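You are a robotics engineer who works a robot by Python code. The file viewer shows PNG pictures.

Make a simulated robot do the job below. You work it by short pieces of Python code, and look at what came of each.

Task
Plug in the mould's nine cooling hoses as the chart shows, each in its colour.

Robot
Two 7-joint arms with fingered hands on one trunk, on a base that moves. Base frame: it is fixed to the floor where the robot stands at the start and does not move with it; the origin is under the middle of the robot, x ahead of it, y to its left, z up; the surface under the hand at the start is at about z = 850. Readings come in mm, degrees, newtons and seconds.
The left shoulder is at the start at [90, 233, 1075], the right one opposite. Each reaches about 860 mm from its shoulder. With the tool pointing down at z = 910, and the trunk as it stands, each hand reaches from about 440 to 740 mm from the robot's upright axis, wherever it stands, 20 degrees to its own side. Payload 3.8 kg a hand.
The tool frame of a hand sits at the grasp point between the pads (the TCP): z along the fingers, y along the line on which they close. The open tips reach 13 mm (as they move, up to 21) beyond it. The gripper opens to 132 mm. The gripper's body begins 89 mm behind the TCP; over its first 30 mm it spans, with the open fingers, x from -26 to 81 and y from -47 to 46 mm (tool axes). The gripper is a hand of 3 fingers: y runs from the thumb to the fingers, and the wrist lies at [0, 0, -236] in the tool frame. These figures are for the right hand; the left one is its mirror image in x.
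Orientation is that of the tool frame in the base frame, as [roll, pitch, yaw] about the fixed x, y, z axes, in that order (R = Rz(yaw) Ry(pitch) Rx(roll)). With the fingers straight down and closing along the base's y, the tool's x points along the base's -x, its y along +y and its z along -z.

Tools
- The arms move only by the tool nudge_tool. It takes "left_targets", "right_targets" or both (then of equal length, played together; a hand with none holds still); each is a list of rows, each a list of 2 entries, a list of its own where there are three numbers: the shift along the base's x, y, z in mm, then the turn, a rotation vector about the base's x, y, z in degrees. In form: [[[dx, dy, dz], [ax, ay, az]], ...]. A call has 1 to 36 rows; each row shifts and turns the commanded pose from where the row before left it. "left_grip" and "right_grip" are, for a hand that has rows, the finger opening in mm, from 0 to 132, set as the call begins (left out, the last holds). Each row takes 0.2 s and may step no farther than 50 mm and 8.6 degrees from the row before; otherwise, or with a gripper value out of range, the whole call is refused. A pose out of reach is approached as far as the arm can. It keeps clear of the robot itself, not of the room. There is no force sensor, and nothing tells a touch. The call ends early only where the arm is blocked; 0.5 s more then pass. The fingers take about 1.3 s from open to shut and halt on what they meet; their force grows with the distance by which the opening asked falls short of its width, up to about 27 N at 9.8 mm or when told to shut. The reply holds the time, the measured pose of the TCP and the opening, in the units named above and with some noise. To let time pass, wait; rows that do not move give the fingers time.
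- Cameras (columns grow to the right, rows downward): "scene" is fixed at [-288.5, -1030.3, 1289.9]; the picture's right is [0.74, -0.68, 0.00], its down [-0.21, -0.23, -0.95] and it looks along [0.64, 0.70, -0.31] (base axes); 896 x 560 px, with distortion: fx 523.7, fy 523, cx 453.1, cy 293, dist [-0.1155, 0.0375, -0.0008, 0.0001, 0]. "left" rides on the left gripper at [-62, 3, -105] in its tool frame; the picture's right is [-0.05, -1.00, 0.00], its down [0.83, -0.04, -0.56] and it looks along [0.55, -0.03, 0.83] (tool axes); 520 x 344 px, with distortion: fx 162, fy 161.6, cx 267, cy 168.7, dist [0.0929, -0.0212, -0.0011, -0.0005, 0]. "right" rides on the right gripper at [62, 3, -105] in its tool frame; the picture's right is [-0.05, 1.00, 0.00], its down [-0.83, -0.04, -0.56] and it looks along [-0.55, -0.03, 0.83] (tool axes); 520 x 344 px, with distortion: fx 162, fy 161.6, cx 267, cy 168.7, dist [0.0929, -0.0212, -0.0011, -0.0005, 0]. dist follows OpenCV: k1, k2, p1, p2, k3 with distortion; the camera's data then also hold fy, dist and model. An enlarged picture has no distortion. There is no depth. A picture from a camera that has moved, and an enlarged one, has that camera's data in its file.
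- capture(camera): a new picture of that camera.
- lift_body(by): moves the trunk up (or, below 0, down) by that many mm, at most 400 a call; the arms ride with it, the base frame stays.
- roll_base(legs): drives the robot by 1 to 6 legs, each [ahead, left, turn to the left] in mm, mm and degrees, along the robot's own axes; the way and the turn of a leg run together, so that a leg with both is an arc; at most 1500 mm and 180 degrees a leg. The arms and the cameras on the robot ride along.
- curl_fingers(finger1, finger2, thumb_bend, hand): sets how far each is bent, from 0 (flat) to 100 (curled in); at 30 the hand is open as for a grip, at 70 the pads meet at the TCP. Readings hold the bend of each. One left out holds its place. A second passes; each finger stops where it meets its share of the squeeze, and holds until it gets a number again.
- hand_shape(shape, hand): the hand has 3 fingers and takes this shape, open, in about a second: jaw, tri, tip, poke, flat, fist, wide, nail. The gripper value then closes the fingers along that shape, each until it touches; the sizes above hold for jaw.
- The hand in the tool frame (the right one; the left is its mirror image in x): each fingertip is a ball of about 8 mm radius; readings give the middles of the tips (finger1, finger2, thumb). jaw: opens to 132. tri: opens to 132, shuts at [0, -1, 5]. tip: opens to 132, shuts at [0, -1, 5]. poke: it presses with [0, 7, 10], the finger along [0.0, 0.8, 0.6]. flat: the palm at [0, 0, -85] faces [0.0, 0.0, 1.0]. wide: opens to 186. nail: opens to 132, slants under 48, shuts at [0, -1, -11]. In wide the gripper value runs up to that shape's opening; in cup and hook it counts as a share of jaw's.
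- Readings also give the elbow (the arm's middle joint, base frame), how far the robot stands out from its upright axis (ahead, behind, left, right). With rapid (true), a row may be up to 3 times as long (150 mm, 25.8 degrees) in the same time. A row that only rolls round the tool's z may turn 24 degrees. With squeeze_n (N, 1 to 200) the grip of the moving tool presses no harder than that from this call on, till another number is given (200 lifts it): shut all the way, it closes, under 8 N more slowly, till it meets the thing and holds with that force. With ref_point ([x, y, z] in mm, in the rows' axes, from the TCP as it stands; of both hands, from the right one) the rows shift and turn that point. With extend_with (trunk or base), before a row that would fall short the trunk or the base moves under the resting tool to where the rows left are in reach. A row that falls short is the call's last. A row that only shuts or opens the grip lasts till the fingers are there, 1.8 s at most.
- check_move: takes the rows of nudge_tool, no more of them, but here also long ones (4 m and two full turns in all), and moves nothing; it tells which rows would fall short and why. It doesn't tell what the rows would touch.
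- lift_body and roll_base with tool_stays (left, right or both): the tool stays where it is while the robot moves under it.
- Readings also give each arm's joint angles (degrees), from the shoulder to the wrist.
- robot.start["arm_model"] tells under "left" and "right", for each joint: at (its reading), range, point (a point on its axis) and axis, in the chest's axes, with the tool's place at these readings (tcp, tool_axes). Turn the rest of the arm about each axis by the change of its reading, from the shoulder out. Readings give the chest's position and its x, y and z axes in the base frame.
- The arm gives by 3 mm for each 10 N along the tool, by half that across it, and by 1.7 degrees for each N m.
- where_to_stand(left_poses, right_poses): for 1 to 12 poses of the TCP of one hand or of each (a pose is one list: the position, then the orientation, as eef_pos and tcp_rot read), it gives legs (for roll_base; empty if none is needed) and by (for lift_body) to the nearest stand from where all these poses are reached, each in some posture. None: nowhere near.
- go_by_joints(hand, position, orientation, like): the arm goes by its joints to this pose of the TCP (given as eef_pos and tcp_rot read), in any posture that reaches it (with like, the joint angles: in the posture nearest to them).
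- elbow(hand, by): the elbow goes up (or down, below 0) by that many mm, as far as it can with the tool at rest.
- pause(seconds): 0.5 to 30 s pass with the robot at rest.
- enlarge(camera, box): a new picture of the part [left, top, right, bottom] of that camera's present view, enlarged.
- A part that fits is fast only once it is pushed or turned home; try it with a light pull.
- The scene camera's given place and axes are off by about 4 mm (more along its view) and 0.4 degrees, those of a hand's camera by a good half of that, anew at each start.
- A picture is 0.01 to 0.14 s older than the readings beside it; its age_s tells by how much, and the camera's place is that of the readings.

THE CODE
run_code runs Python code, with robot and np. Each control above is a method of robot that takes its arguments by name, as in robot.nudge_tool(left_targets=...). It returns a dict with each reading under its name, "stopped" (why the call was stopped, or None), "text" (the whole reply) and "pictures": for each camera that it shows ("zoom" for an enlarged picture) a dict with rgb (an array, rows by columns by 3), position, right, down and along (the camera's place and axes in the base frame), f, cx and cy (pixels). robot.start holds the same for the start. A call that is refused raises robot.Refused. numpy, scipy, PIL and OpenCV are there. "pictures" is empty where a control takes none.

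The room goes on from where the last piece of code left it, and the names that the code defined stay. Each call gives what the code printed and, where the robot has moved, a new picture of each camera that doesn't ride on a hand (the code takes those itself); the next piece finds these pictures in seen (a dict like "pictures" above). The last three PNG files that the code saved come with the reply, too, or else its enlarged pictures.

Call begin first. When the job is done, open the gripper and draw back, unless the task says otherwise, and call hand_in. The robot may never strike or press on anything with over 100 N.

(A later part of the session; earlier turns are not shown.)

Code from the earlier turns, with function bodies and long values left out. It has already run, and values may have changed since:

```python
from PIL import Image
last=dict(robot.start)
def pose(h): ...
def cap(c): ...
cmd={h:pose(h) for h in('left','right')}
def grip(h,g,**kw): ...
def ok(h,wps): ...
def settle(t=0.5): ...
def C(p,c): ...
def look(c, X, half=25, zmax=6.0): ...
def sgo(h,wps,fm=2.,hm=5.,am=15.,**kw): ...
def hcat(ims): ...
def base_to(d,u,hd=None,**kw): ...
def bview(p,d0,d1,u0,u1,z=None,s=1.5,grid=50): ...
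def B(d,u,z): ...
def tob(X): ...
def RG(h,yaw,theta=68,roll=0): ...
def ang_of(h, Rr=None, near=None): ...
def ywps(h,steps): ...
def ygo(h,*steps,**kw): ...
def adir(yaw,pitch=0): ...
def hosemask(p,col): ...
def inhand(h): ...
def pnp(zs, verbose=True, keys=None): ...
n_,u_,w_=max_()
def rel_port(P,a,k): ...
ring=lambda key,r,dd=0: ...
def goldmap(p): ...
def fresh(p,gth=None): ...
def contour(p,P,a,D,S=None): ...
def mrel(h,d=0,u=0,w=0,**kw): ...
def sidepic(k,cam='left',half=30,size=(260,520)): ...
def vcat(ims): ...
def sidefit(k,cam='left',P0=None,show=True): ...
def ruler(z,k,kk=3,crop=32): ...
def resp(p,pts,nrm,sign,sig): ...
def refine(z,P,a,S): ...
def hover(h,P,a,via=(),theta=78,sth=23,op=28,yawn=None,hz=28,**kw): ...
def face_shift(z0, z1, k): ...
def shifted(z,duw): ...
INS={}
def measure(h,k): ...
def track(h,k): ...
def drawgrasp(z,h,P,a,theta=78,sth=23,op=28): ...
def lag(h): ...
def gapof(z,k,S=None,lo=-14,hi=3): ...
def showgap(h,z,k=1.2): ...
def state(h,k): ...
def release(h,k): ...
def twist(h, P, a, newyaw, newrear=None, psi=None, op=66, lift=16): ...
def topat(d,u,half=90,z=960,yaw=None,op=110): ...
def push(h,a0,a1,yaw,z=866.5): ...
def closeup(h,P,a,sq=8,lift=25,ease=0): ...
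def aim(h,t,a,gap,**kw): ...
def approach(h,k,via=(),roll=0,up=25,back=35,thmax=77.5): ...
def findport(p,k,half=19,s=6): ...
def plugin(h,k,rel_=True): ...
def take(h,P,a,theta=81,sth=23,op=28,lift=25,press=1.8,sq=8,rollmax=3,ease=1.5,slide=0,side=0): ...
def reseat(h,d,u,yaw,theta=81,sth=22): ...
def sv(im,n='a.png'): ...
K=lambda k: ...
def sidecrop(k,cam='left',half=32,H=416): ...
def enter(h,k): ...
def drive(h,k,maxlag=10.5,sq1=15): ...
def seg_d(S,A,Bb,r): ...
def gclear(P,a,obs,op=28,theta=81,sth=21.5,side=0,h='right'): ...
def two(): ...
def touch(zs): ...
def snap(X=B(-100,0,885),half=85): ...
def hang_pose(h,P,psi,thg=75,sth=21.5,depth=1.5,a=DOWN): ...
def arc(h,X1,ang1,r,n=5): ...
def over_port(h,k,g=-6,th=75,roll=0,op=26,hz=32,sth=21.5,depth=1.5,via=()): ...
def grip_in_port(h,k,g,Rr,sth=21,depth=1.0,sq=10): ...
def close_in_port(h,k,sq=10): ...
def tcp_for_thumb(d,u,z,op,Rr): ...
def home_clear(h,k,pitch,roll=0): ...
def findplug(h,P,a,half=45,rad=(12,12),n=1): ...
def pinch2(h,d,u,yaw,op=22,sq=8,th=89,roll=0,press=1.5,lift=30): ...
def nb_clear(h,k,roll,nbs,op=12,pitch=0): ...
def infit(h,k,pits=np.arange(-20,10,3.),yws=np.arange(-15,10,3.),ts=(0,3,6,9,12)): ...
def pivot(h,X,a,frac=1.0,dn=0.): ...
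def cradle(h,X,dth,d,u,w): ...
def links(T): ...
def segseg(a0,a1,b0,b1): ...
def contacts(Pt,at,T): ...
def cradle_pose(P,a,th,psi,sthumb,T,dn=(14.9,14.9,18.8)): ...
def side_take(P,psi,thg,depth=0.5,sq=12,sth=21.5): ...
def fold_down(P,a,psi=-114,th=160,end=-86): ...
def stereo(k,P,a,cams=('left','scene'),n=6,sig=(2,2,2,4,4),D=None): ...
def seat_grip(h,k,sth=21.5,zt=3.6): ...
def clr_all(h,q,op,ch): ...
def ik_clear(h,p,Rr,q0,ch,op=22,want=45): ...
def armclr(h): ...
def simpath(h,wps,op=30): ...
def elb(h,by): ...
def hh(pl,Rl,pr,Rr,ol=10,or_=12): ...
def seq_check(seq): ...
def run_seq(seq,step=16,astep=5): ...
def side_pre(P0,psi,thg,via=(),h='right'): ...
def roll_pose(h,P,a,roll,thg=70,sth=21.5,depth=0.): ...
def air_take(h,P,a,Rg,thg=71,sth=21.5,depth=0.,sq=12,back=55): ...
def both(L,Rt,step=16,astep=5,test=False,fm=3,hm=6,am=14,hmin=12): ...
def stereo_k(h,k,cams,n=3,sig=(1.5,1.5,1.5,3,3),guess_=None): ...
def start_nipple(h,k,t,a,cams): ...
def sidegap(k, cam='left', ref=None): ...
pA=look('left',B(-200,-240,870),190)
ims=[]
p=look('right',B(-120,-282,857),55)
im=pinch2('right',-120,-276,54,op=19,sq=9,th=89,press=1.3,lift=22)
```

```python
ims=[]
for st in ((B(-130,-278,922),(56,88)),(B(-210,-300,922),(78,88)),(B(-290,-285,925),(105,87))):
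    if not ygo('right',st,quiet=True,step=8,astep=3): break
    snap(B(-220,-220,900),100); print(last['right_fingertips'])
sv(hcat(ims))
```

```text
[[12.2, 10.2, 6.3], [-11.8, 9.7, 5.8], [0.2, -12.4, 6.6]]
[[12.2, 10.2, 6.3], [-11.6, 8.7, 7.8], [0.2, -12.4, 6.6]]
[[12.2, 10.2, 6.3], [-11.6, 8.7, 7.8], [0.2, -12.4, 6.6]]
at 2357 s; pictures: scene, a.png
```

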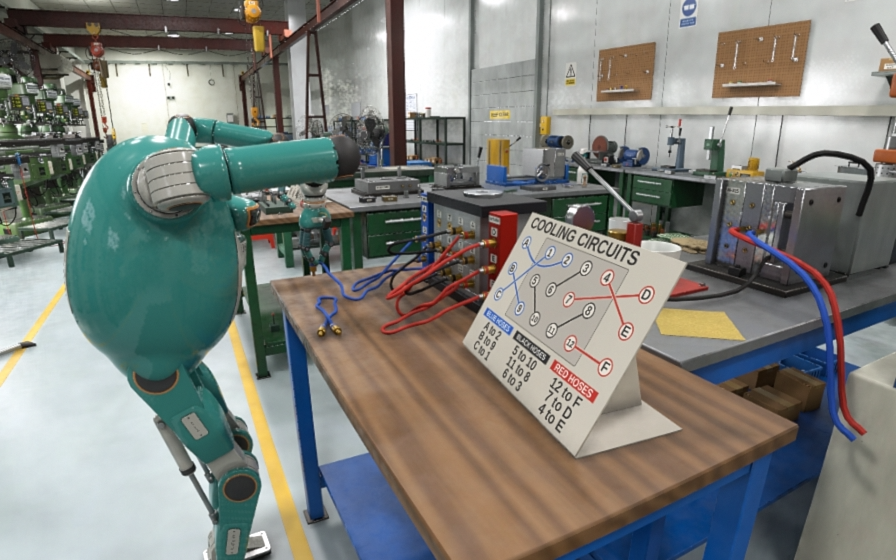

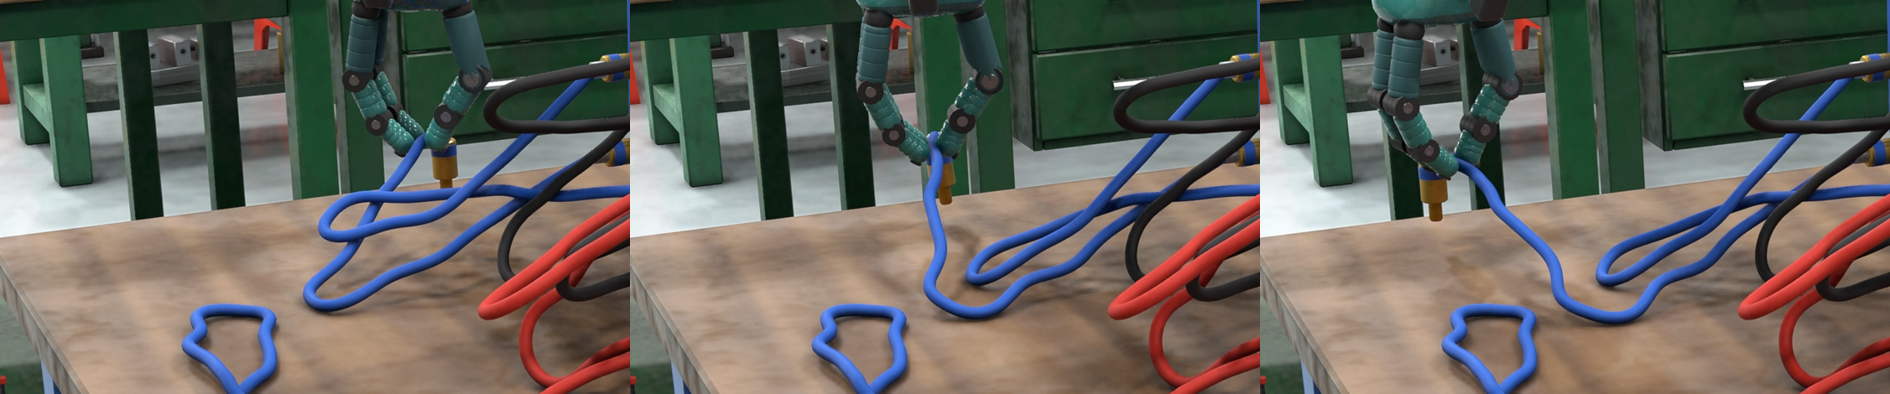

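```python
print(ygo('right',(B(-265,-270,970),(98,83)),(B(-220,-258,975),(95,80)),quiet=True,step=8,astep=3)); settle(1.0)
P0=pose('right')[0]+38*adir(95)-[0,0,38]
r=side_pre(P0,114,70,via=[(B(-268,-450,1010),(114,130))],h='left')
if r:
    P,a,im0,sc=r; print(tob(P),sc)
    if sc>0.18 and a[2]<-0.97:
        im=side_take(P,114,70,depth=0.3,sq=12,h='left'); sv(hcat([im0,im]))
    else: sv(im0)
```

```text
True
left [434.4 333.4 985.1] [179.8  70.1  98.6] e [-0.3 -1.5  0. ] [-0.1 -0.1 -0.3] open 33.7 q [24.8, 91.8, -38.5, 126.5, 164.6, -19.4, -4.9]
plug [-219.8 -289.9  932.2] [-0.1  0.  -1. ] [0.287, 0.286, 0.285, 0.285]
[-221.1 -292.7  935.1] 0.2868823945593581
plug [-217.3 -292.5  933. ] [ 36.4 -86.5] scores [0.238, 0.238, 0.236]
plug [-220.2 -292.9  932.9] [171.  -88.3] scores [0.255, 0.255]
 off [ 2.  -2.7  6.5]
plug [-218.1 -293.9  933.9] [ 97.  -89.3] scores [0.253, 0.253]
 off [-0.  1.  1.]
plug [-218.1 -293.8  933.7] [105.3 -89.2] scores [0.255, 0.255]
 off [0.1 0.9 1.1]
plug [-221.2 -292.1  934.6] [105.6 -89.2] scores [0.256, 0.255]
 off [-0.9 -2.8  0.7]
plug [-219.5 -293.6  933.7] [ 97.4 -89.2] scores [0.259, 0.259]
 off [ 0.2  1.2 -1. ]
plug [-219.6 -293.5  933.7] [114.3 -89.2] scores [0.264, 0.264]
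 off [ 0.2  1.1 -0.9]
plug [-220.1 -293.1  933.4] [114.  -89.1] scores [0.258, 0.258]
 off [ 0.6 -0.6  0.8]
in hand P [22.5 -0.7 14.4] theta 71.0 side -0.0 s [35.8 13.2 25.1] rad [23.8 24.7 23.5] lat [-3.2 12.3  6.5]
left open 10.3 [[-12.2, 13.5, 4.6], [12.2, 13.6, 5.7], [0.7, -14.8, 4.4]]
10.3 [[-12.2, 13.5, 4.6], [12.2, 13.6, 5.7], [0.7, -14.8, 4.4]] [41.7, 79.4, -54.6, 123.2, 137.4, -11.8, 19.9]
plug [-223.  -289.4  933.8] [-129.9  -82.1] scores [0.212, 0.212, 0.209]
in hand P [21.4 -4.8 16.1] theta 66.8 side -7.2 s [37.4 14.8 22.2] rad [14.  17.6 13.2] lat [-11.5  19.3  10.9]
at 2384 s; pictures: scene, a.png
```

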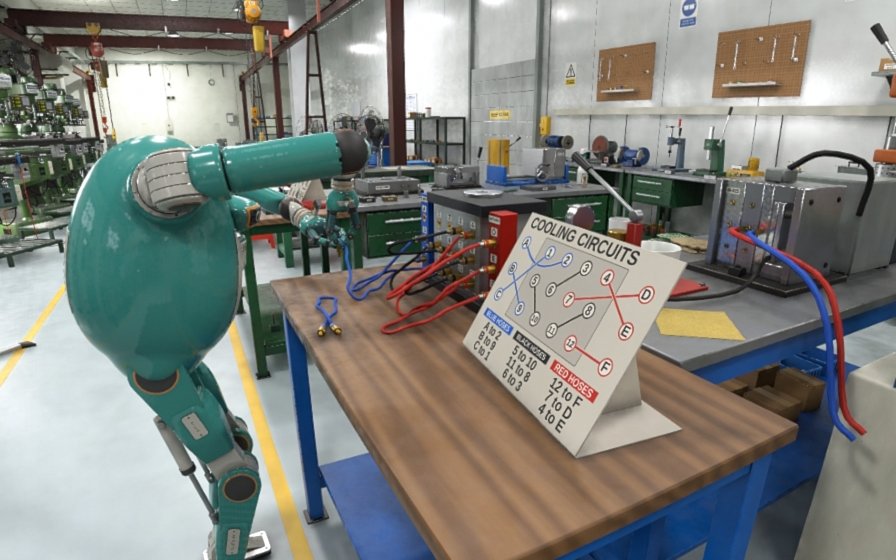

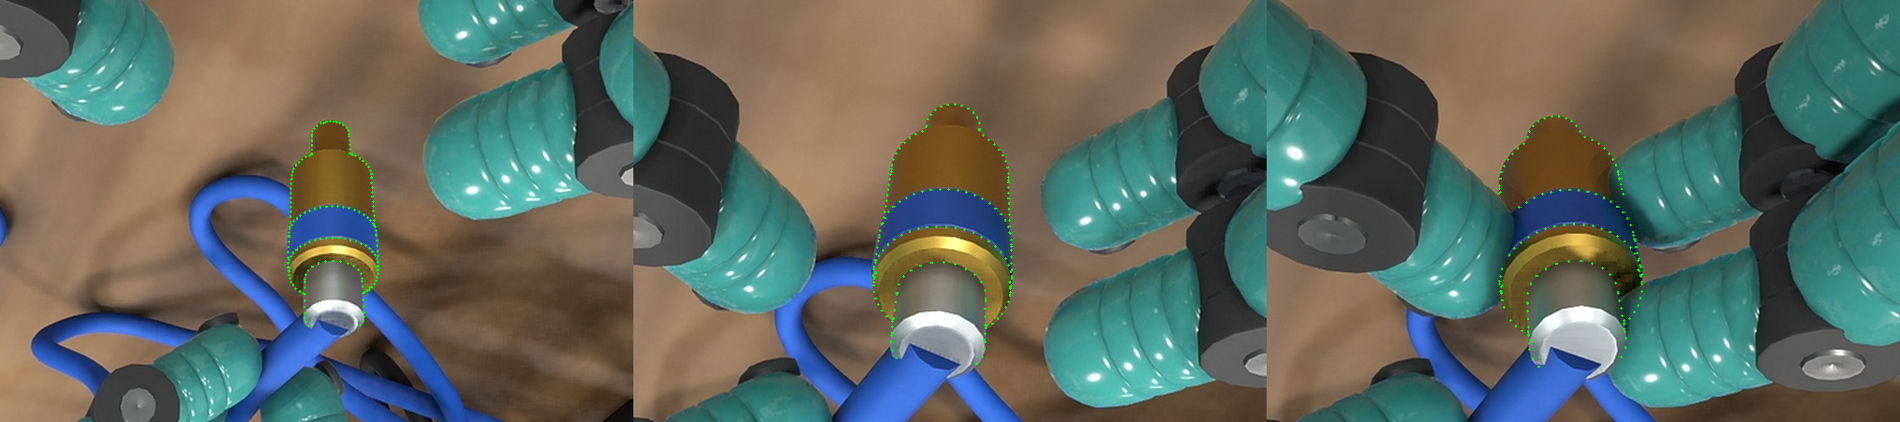

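```python
grip('right',45,squeeze_n=200); settle()
print(sgo('right',[(cmd['right'][0]-cmd['right'][1][:,2]*60,None)],step=15,quiet=True))
print(ygo('right',(B(-225,-170,1110),(90,80,0)),(B(-220,130,1130),(65,70,0)),quiet=True,grip=100))
ims=[inhand('left')]
print(ygo('left',(B(-220,-285,1010),(95,125)),(B(-205,-235,1050),(60,90)),(B(-175,-160,1055),(25,73)),step=18,astep=6,quiet=True))
settle(); ims.append(inhand('left')); print(last['left_opening'],home_clear('left','1',0),nb_clear('left','1',0,['5','6']))
snap(B(-150,-150,950),150); sv(hcat(ims),'b.png')
if last['left_opening']>7:
    im=approach('left','1',via=[],thmax=70,up=5); sv(im)
```

```text
right open 44.2 [[12.1, 30.0, 5.0], [-12.2, 30.2, 4.3], [-0.4, -31.4, 4.1]]
True
True
plug [-221.3 -290.7  933.6] [-125.4  -81.6] scores [0.216, 0.216, 0.216]
in hand P [22.3 -3.3 15.4] theta 66.0 side -7.3 s [37.7 15.2 22.9] rad [12.8 15.8 14.1] lat [-19.3  17.2   6.5]
True
plug [-154.7 -174.  1043.1] [32.1 -8.3] scores [0.25, 0.25, 0.069]
in hand P [20.4 -3.2 17.2] theta 64.9 side -6.9 s [36.6 13.4 22.1] rad [12.6 15.6 14.3] lat [-11.5  22.7  14.4]
10.0 {'finger': {'body': (5.7, 0)}, 'hand': {}} {'5': array([42.4, 46.3]), '6': array([57.7, 61.7])}
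q [114.2, 20.9, -86.8, 67.6, 85.9, -72.8, -23.6] 10.0 pitch 0.0
tip [-26.5   2.8   0.1] ang [0.5 0.6] port off [-1.9 -0.2] score 0.265 theta 65.5 s [37.8 14.5 23. ]
tip [-19.7  -0.3  -0.4] ang [ 0.  -0.1] port off [-3.6 -0.8] score 0.231 theta 65.4 s [37.4 14.2 22.6]
at 2399 s; pictures: scene, b.png, a.png
```

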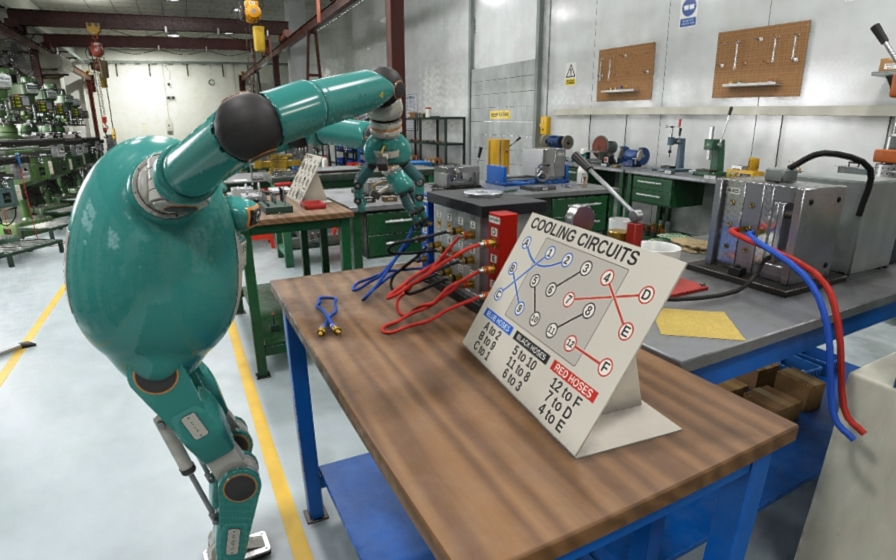

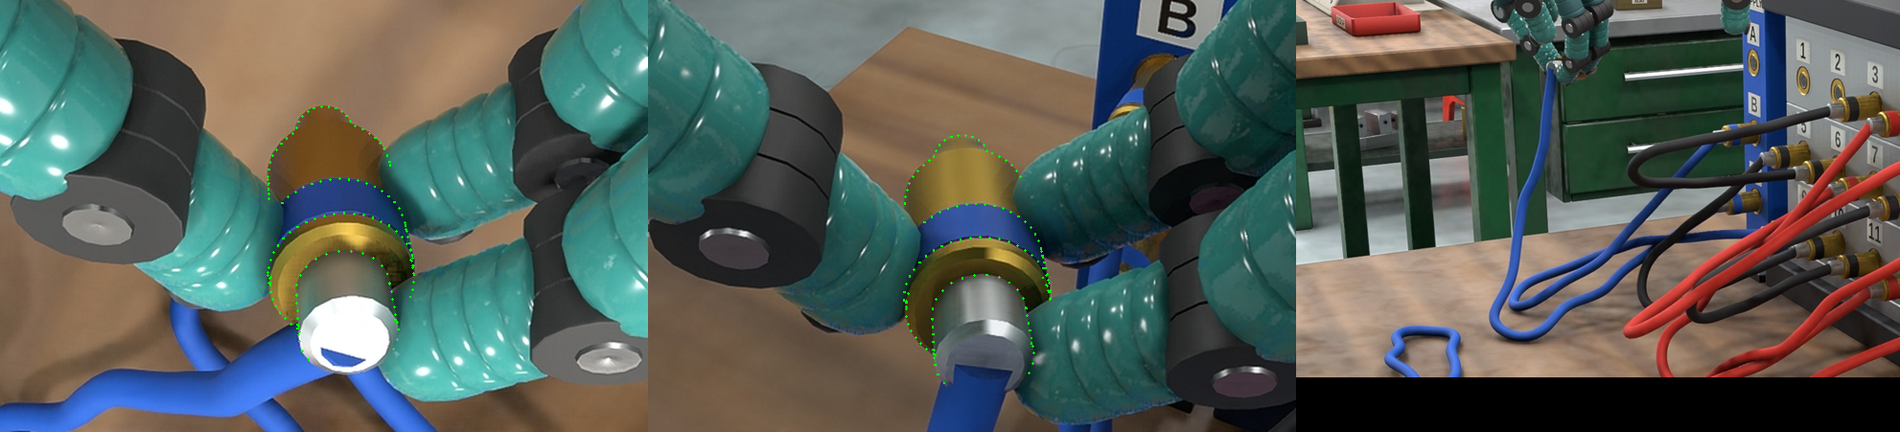

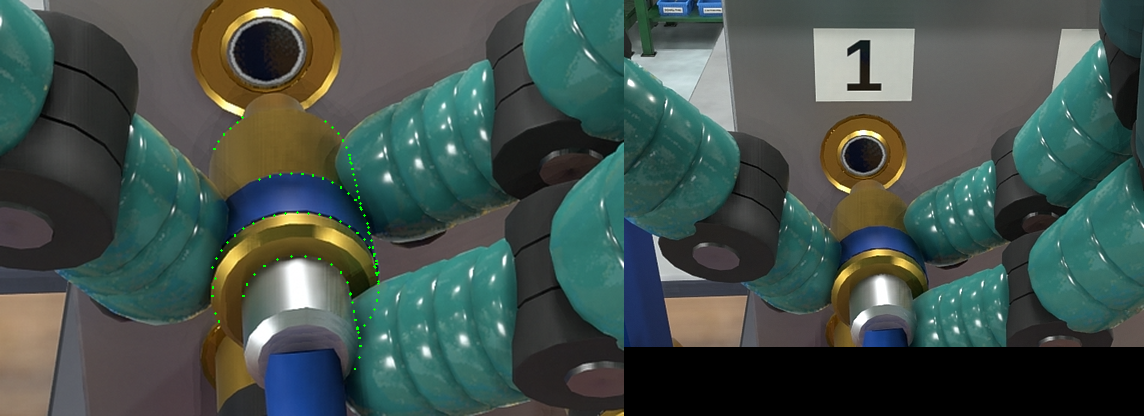

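```python
im=plugin('left','1'); sv(im)
```

```text
track tip [-5.3 -0.  -0.8] ang [-0.  -0.1] match 0.96
track tip [ 6.4  0.  -0.5] ang [-0.1 -0.4] match 0.89
  gap -7.1 tilt [1.8 2. ] 0.263 lag [ 3.2 -0.3 -0.1] open 9.9
track tip [ 9.6 -0.  -0.2] ang [-0.  -0.5] match 0.86
  gap -4.9 tilt [ 0.4 -0.4] 0.251 lag [ 3.9 -0.3 -0.2] open 9.9
left open 10.3 [[-12.2, 13.5, 4.6], [12.1, 12.0, 6.5], [0.6, -14.3, 3.9]]
track tip [10.5  0.3  0.2] ang [-0.1 -0.5] match 0.86
  gap -4.1 tilt [ 0.4 -0.7] 0.256 lag [ 5.6  0.8 -2.3] open 10.3
left open 10.7 [[-12.2, 13.5, 4.6], [11.4, 12.4, 4.6], [0.0, -13.7, 4.1]]
track tip [12.4  0.5 -0.3] ang [-0.2 -0.6] match 0.86
  gap -2.4 tilt [ 0.4 -0.5] 0.251 lag [ 6.9  0.3 -1.2] open 10.6
track tip [13.5  0.7 -0.9] ang [-0.3 -0.6] match 0.85
  gap -1.5 tilt [0.3 0.1] 0.255 lag [ 7.6  0.6 -1.3] open 10.6
track tip [10.1 -1.5  0.7] ang [ 0. -0.] match 0.86
  gap -2.4 tilt [0.5 1.2] 0.256 lag [-1.8  1.6 -1.8] open 9.7
pull: moved [-2.1 -2.3  0.3]
left open 28.4 [[-13.0, 21.9, 4.9], [11.2, 21.9, 4.8], [0.3, -23.0, 3.4]]
SEATED gap -3.5 [-1.5  2.9] 0.262 match 0.94
at 2411 s; pictures: scene, a.png
```

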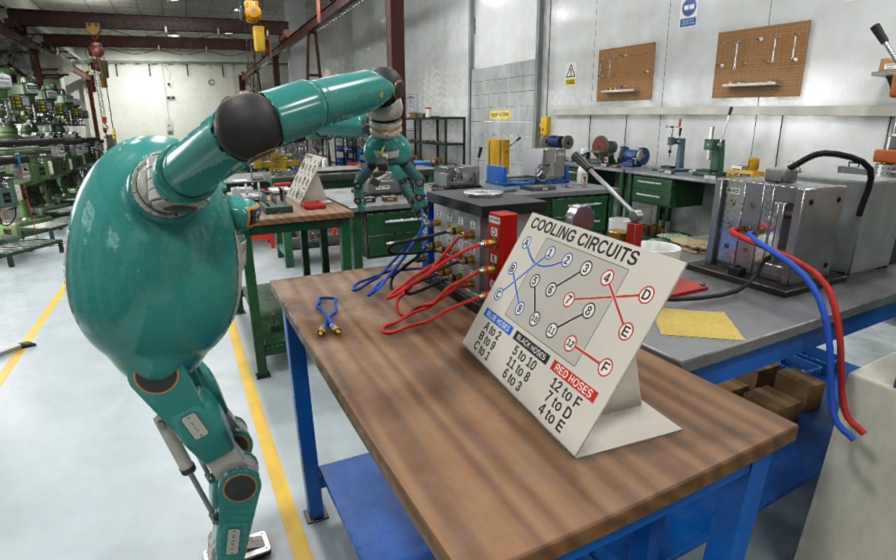

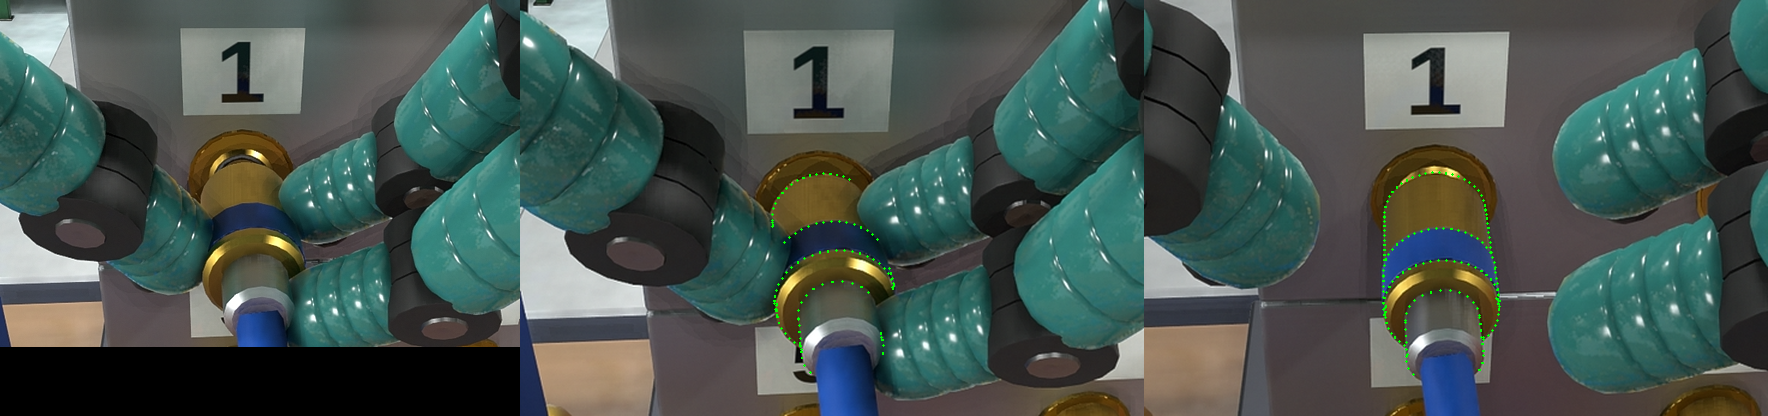

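```python
def drive2(h,k,adv=4.0,maxlag=11):
    g0=INS['g']; grip(h,0,squeeze_n=15); full=False
    for i,st in enumerate([3,2.5,2,2,2,2,2,1.5,1.5]):
        mrel(h,st,0.3*np.clip(-INS['tilt'][0],-2,2)*(i<4),0,step=3); gp=INS['g']; t,g,s,l,z=state(h,k); INS['g']=g
        if last[h+'_opening']<4 or l[0]>maxlag or (g>g0+adv and l[0]>5.5 and g-gp<0.8): break
        if not full and l[0]>4.5: grip(h,0,squeeze_n=200); full=True
    print('advance',round(g-g0,1)); return g-g0,showgap(h,z)
print(ygo('right',(B(-150,110,1110),(72,62,0)),quiet=True)); ims=[sidecrop('1','right')]
if seat_grip('left','1',sth=23.0,zt=6.0):
    ims.append(close_in_port('left','1',sq=12))
    adv,im=drive2('left','1',adv=4.0); ims.append(im)
    if adv>3.8: ims.append(release('left','1'))
ims.append(sidecrop('1','right')); sv(hcat(ims))
```

```text
True
 gap -2.4 0.253 off [12.  -2.2 46.3]
 gap -4.7 0.203 off [-0.8 -0.   4.5]
 gap -2.5 0.244 off [ 0.5  0.5 -0.2]
left open 11.9 [[-12.5, 13.2, 5.0], [12.4, 13.8, 6.5], [-0.4, -13.3, 3.3]]
gap 5.8 0.069 [4.7 9.2] 11.9
in hand P [29.4 -2.2 19.6] theta 75.0 side -12.0 s [46.5 22.8 30.1] rad [ 6.5 14.  19.4] lat [26.  34.3 23.1]
left open 12.0 [[-12.3, 11.7, 5.0], [12.4, 13.8, 6.5], [-0.4, -13.3, 3.3]]
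track tip [19.6 -2.2  2.3] ang [4.7 9. ] match 1.0
  gap 6.3 tilt [4.1 9.8] 0.066 lag [ 2.7 -0.5 -0.1] open 11.8
track tip [19.8 -2.2  2.3] ang [4.6 8.9] match 0.99
  gap 6.1 tilt [4.5 8.5] 0.072 lag [ 5.5 -1.1  0.2] open 11.8
left open 12.2 [[-12.3, 11.7, 5.0], [11.8, 12.9, 5.1], [-0.4, -13.3, 3.3]]
track tip [21.4 -2.   1.5] ang [4.5 8.7] match 0.98
  gap 5.2 tilt [-2.3 13.1] 0.088 lag [ 7.1 -1.6  0.5] open 12.5
track tip [20.7 -2.   2.1] ang [4.5 8.5] match 0.97
  gap 5.6 tilt [5.6 6.8] 0.066 lag [ 7.6 -1.7  0.1] open 12.6
track tip [24.5 -1.6  2.1] ang [4.6 8.8] match 0.8
  gap 8.2 tilt [-0.4 11.8] 0.135 lag [ 5.6 -1.9  0.9] open 12.6
track tip [25.4 -1.6  2. ] ang [4.6 8.5] match 0.8
  gap 7.4 tilt [-2.5  9.7] 0.213 lag [ 7.4 -2.   0.6] open 12.6
track tip [25.5 -1.3  1.9] ang [4.6 8.4] match 0.79
  gap 7.6 tilt [-1.   9.2] 0.163 lag [ 9.2 -2.2  0.6] open 12.6
track tip [25.1 -1.2  2.1] ang [4.6 8.4] match 0.79
  gap 6.6 tilt [-2.4  8.9] 0.208 lag [10.6 -2.3  0.6] open 12.6
track tip [25.2 -1.1  2.1] ang [4.6 8.4] match 0.79
  gap 5.3 tilt [-1.8  8.8] 0.198 lag [11.9 -2.7  0.2] open 12.6
advance -0.4
at 2423 s; pictures: scene, a.png
```

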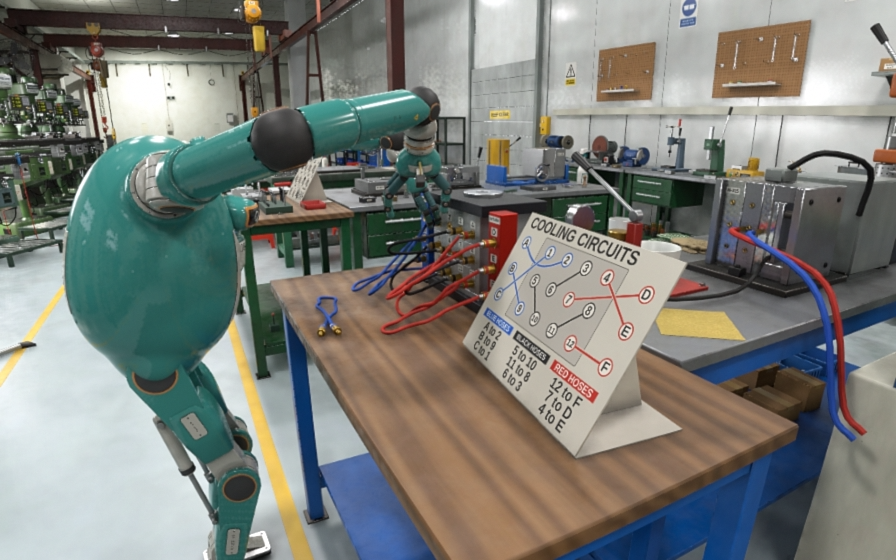

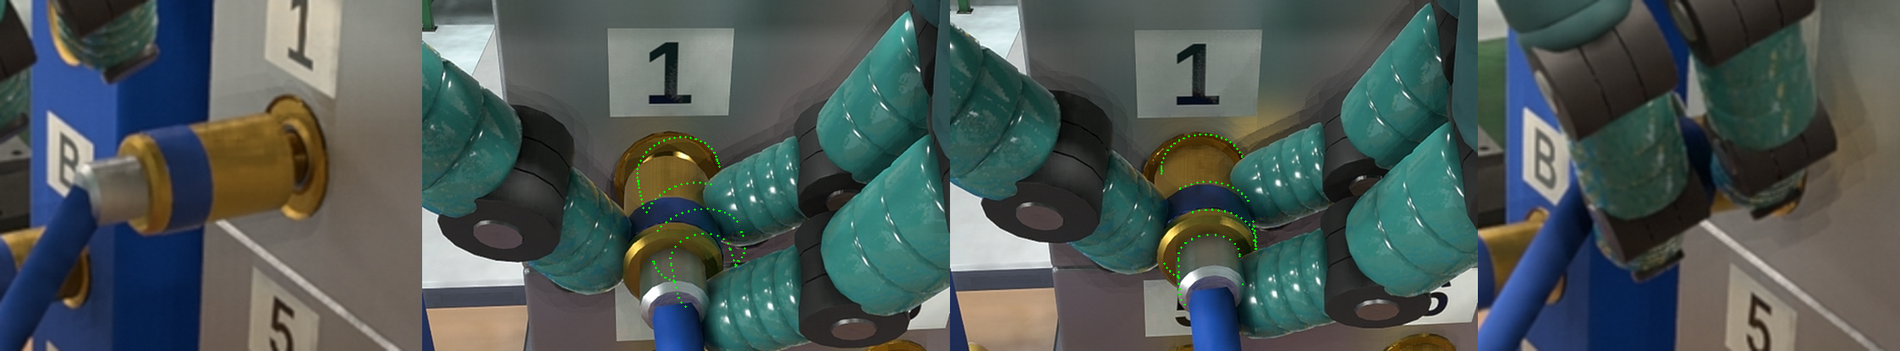

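```python
im=release('left','1')
print(ygo('left',(cmd['left'][0]-25*n_+40*w_,None),(B(-200,-300,1110),(-60,70)),quiet=True))
sv(hcat([im,sidecrop('1','right'),sidecrop('1','scene'),sidecrop('1')]))
```

```text
track tip [22.7 -2.4  3.6] ang [4.7 9.3] match 0.82
  gap 6.7 tilt [-0.9  9.9] 0.096 lag [-1.2 -0.7  0.1] open 11.9
pull: moved [-0.6 -0.4 -0.2]
left open 27.5 [[-12.5, 22.2, 5.3], [12.3, 21.6, 5.3], [-0.3, -23.0, 4.7]]
SEATED gap 4.1 [-5.7  7.4] 0.222 match 0.9
True
at 2431 s; pictures: scene, a.png
```

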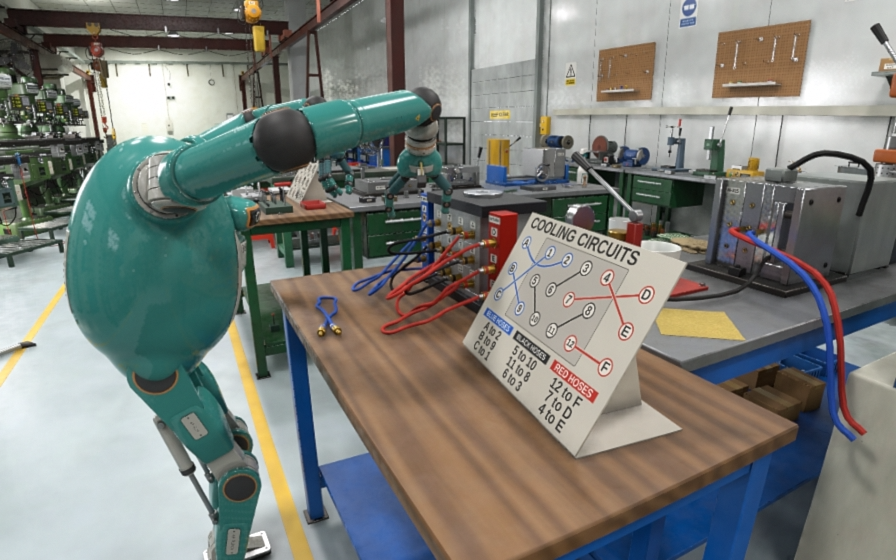

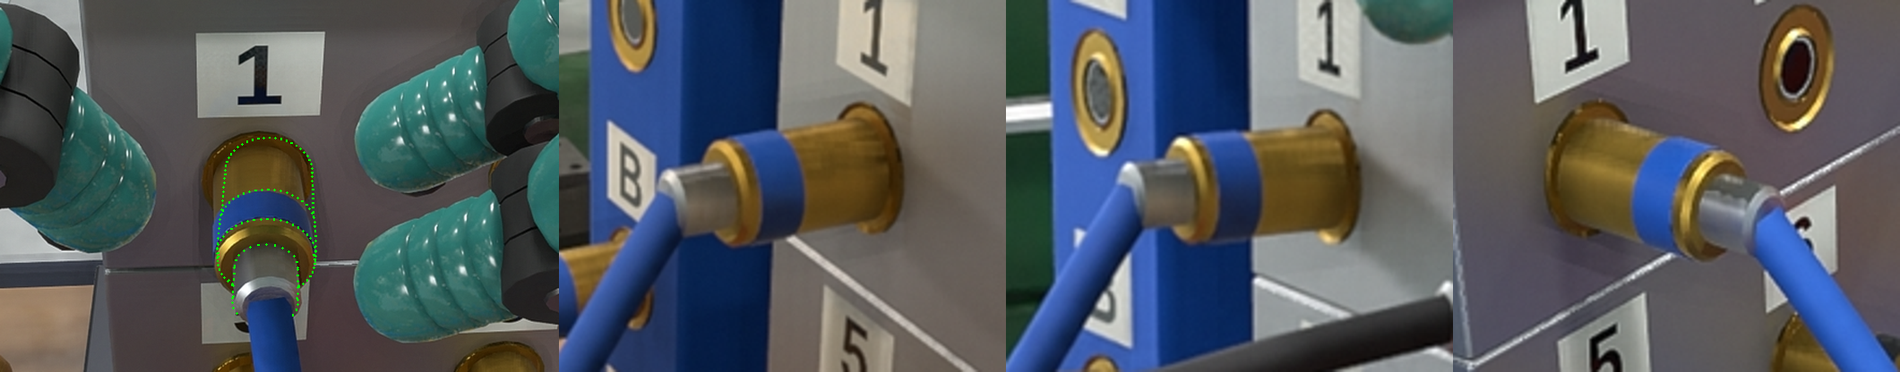

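```python
print(ygo('right',(B(-290,100,1130),(10,85)),quiet=True),ygo('left',(B(-300,-380,1120),(-50,75)),quiet=True))
base_to(-680,30)
pA=topat(-320,30,130,z=1040,yaw=-5); p=look('right',B(-320,10,859),175); bview(p,-430,-190,-200,200,z=858,s=2.8,grid=20).save('a.png'); pA=p
```

```text
True True
base [-686.    33.8] -14.7 [394.0, 280.0, 573.0, 586.0]
right open 108.7 [[12.1, 63.0, 5.0], [-12.5, 63.0, 5.8], [-0.1, -64.0, 3.7]]
at 2440 s; pictures: scene, a.png
```

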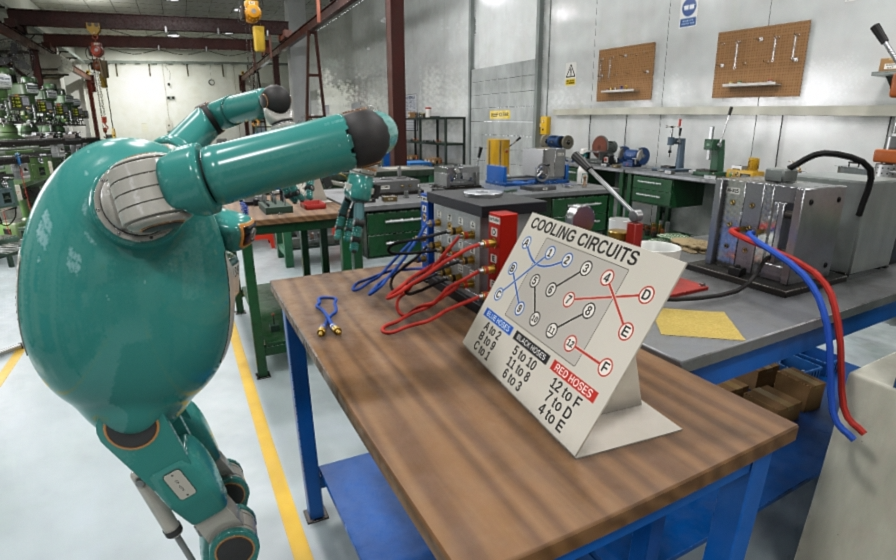

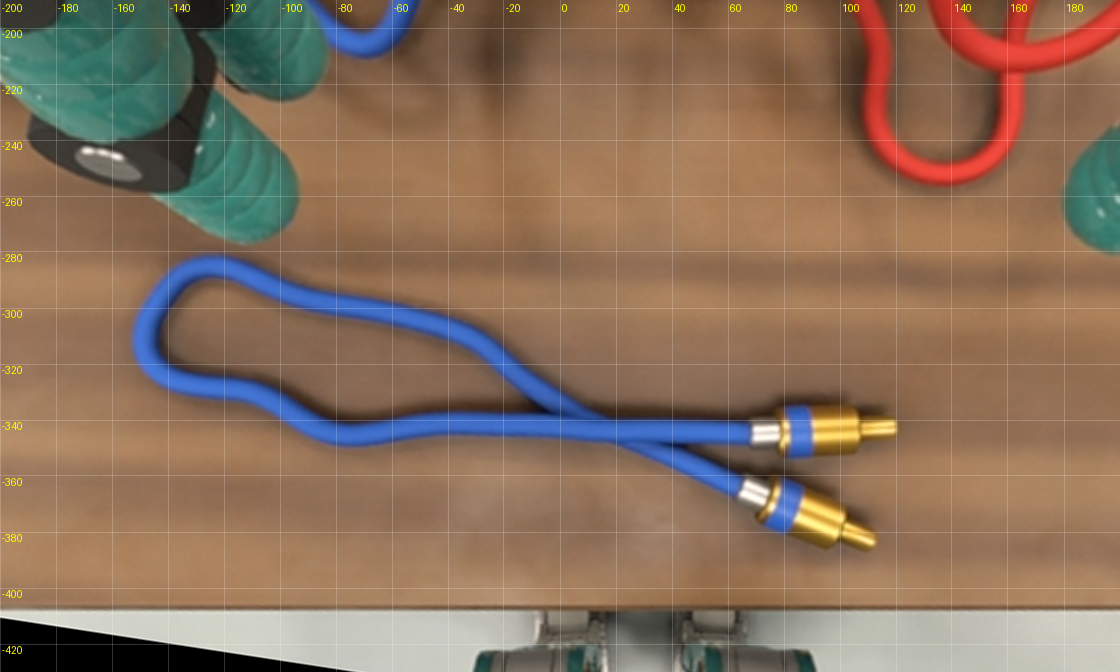

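```python
p=C(cap('right'),'right')
bview(p,-420,-200,-220,200,z=857,s=2.6,grid=20).save('a.png')
Image.fromarray(p['rgb']).resize((1040,688)).save('b.png')
Image.fromarray(C(cap('scene'),'scene')['rgb']).save('c.png')
print(tob(pose('left')[0]),ang_of('left'),tob(pose('right')[0]),ang_of('right'))
```

```text
[-337.9 -164.2 1119.8] [-49.8  75.2   0.1] [-286.7   33.5 1039.1] [ -5. 105.   0.]
at 2440 s; pictures: a.png, b.png, c.png
```

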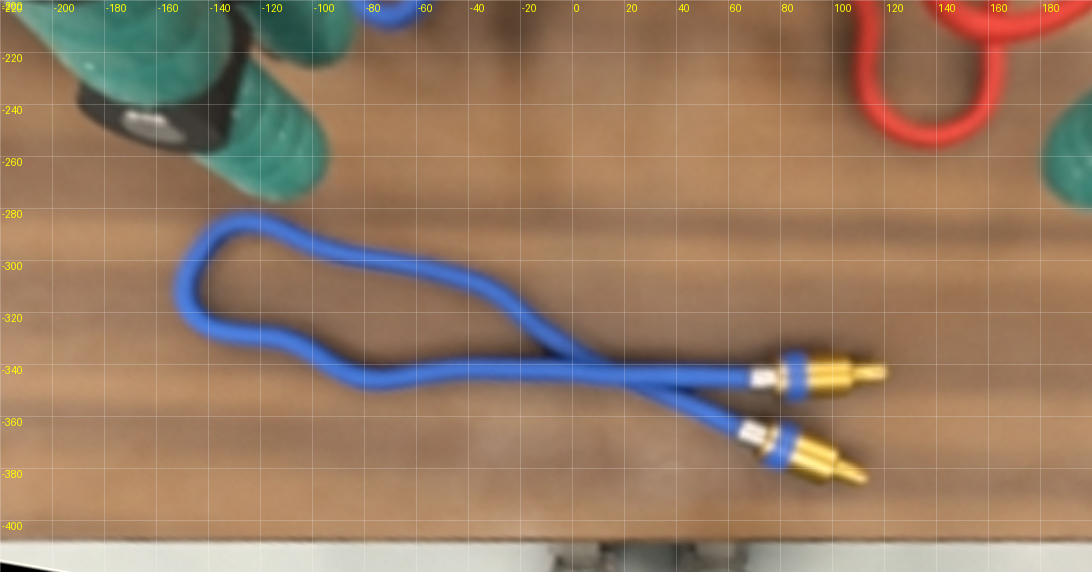

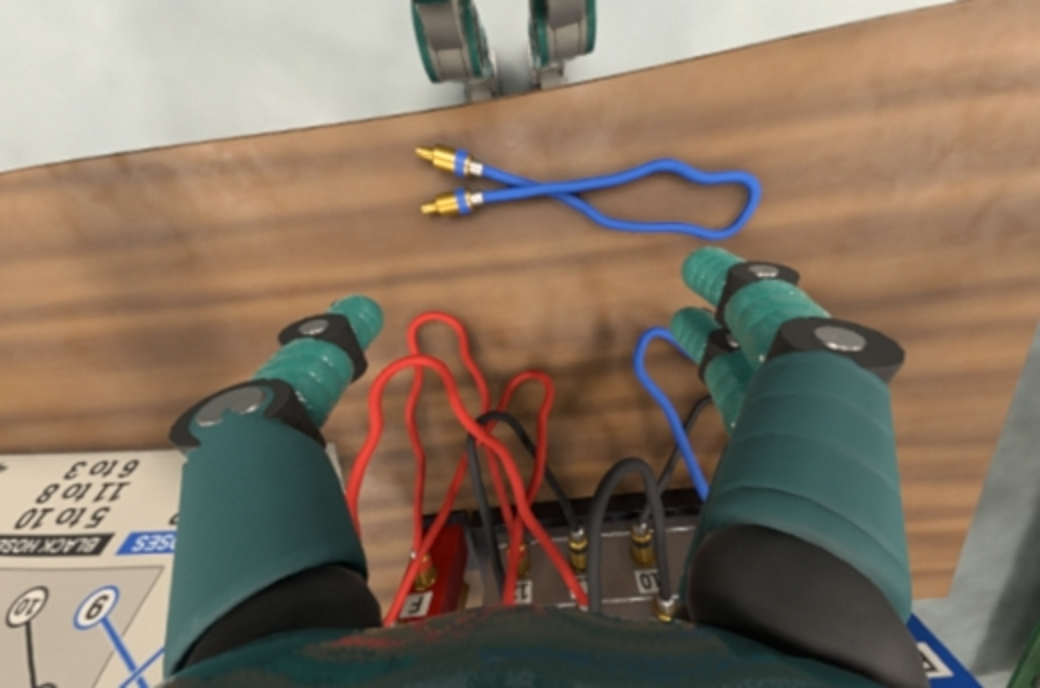

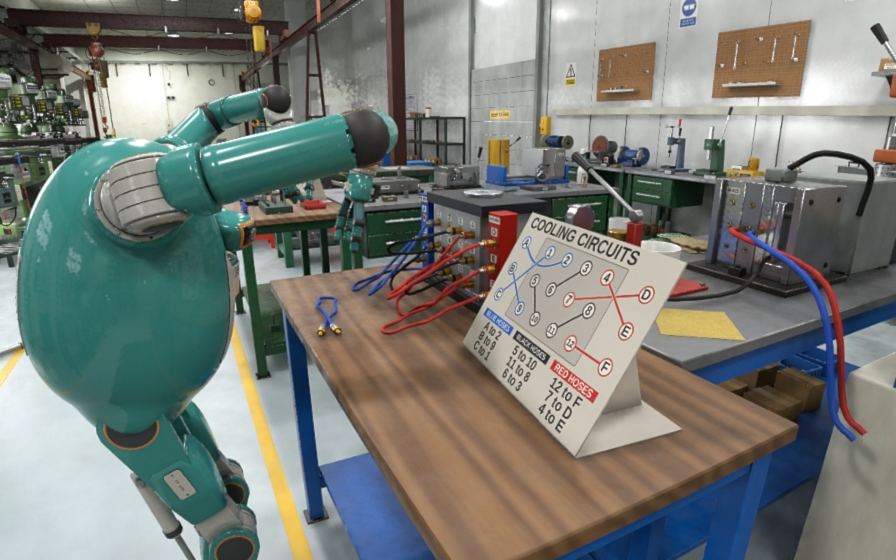

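```python
print(last['left_joint angles'],last['right_joint angles'])
Rr=RG('left',-88,89)
print(ok('left',ywps('left',[(B(-341,-35,905),(-88,89)),(B(-341,-35,863),(-88,89)),(B(-295,-35,880),(-80,89))])))
print(ok('right',ywps('right',[(B(-290,200,1100),(20,90))])))
```

```text
[107.8, 89.6, -69.4, 130.9, 114.8, -80.0, -72.6] [107.0, 36.8, -77.7, 88.1, 117.3, -91.7, -10.8]
CHK left hand would fall short: row 4 (row 4: the arm would meet the other arm; short by 43.0 mm and 7.0 degrees; the last pose is in reach with the trunk moved by -50.0 mm; with extend_with the robot looks for a place from which the rows are in reach)
False
True
at 2440 s; pictures: scene
```

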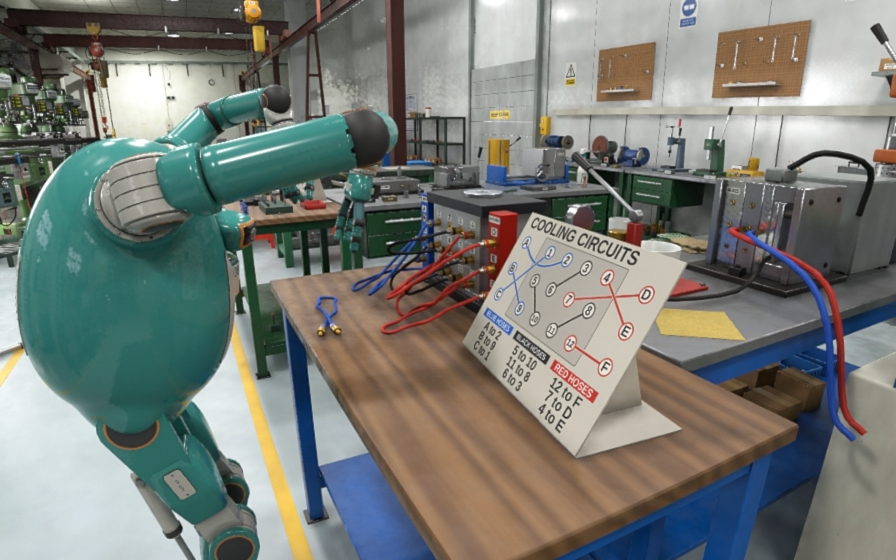

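```python
print(ygo('right',(B(-300,215,1090),(25,90)),grip=34,quiet=True))
print(ygo('left',(B(-341,-35,1000),(-88,89)),(B(-341,-35,925),(-88,89)),grip=19,squeeze_n=200,quiet=True))
settle()
print(last['left_joint angles'])
z=look('left',B(-341,-35,857),80)
bview(z['full'],-420,-200,-220,200,z=857,s=2.6,grid=20).save('a.png')
Image.fromarray(z['rgb']).rotate(180).save('b.png')
```

```text
True
True
[97.2, 49.2, -85.3, 122.4, 90.1, -75.9, -85.0]
at 2444 s; pictures: scene, a.png, b.png
```

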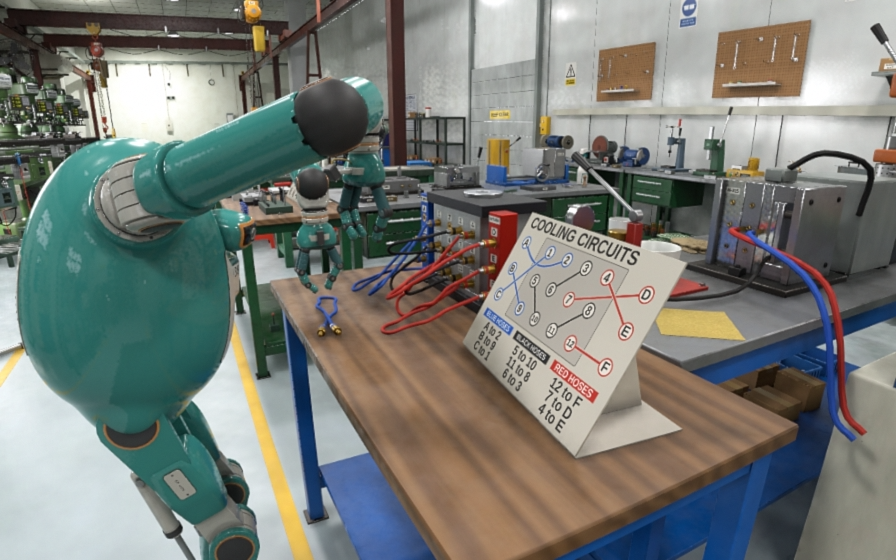

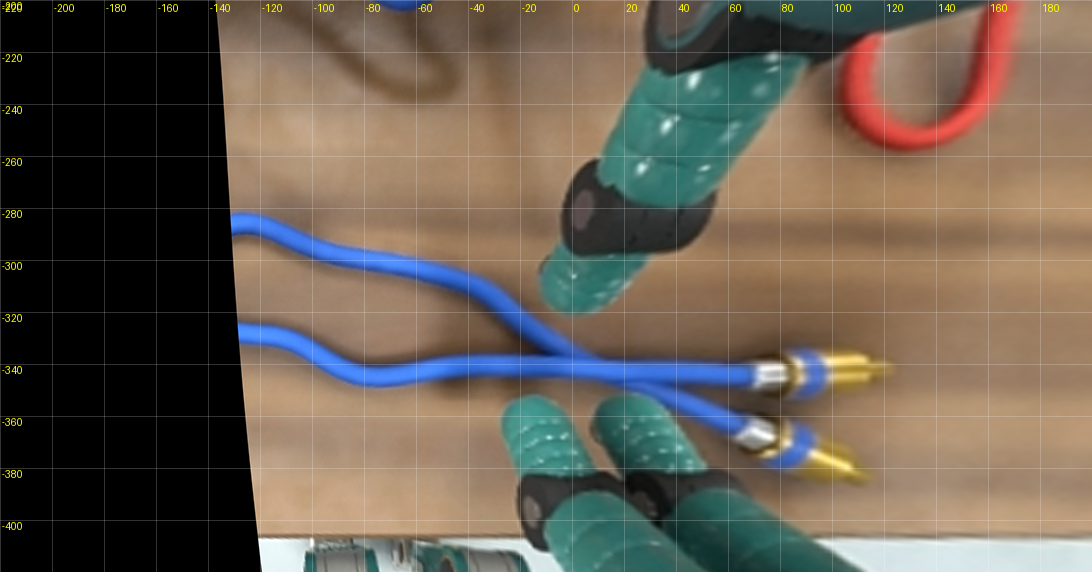

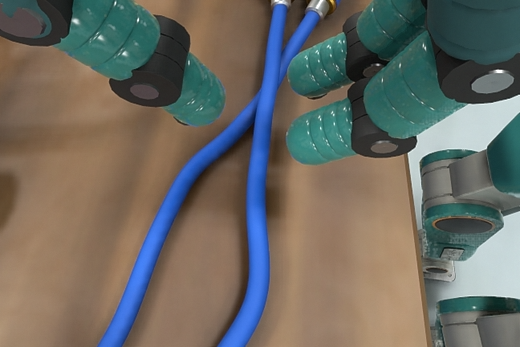

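```python
im=pinch2('left',-340.5,-42,-88,op=18,sq=9,th=89,press=0.8,lift=16)
im.save('b.png')
p=C(cap('right'),'right')
bview(p,-420,-200,-220,200,z=857,s=2.6,grid=20).save('a.png')
```

```text
standing [0.8 0.5 0.2]
at [ 0.2 -0.2 -0.5] err [ 0.2 -0.2  0.3] [859.9 860.6 860.8]
left open 0.1 [[-12.4, 9.2, 6.7], [11.4, 8.7, 7.4], [-0.5, -14.8, 5.8]]
[[-11.3, 8.2, 5.8], [12.6, 5.6, 5.7], [0.1, -14.8, 5.0]] [859.8 860.3 860.8] [-1.1  0.8  1.3]
[[-11.3, 8.2, 5.8], [11.7, 7.0, 5.8], [0.1, -14.8, 5.0]]
at 2454 s; pictures: scene, b.png, a.png
```

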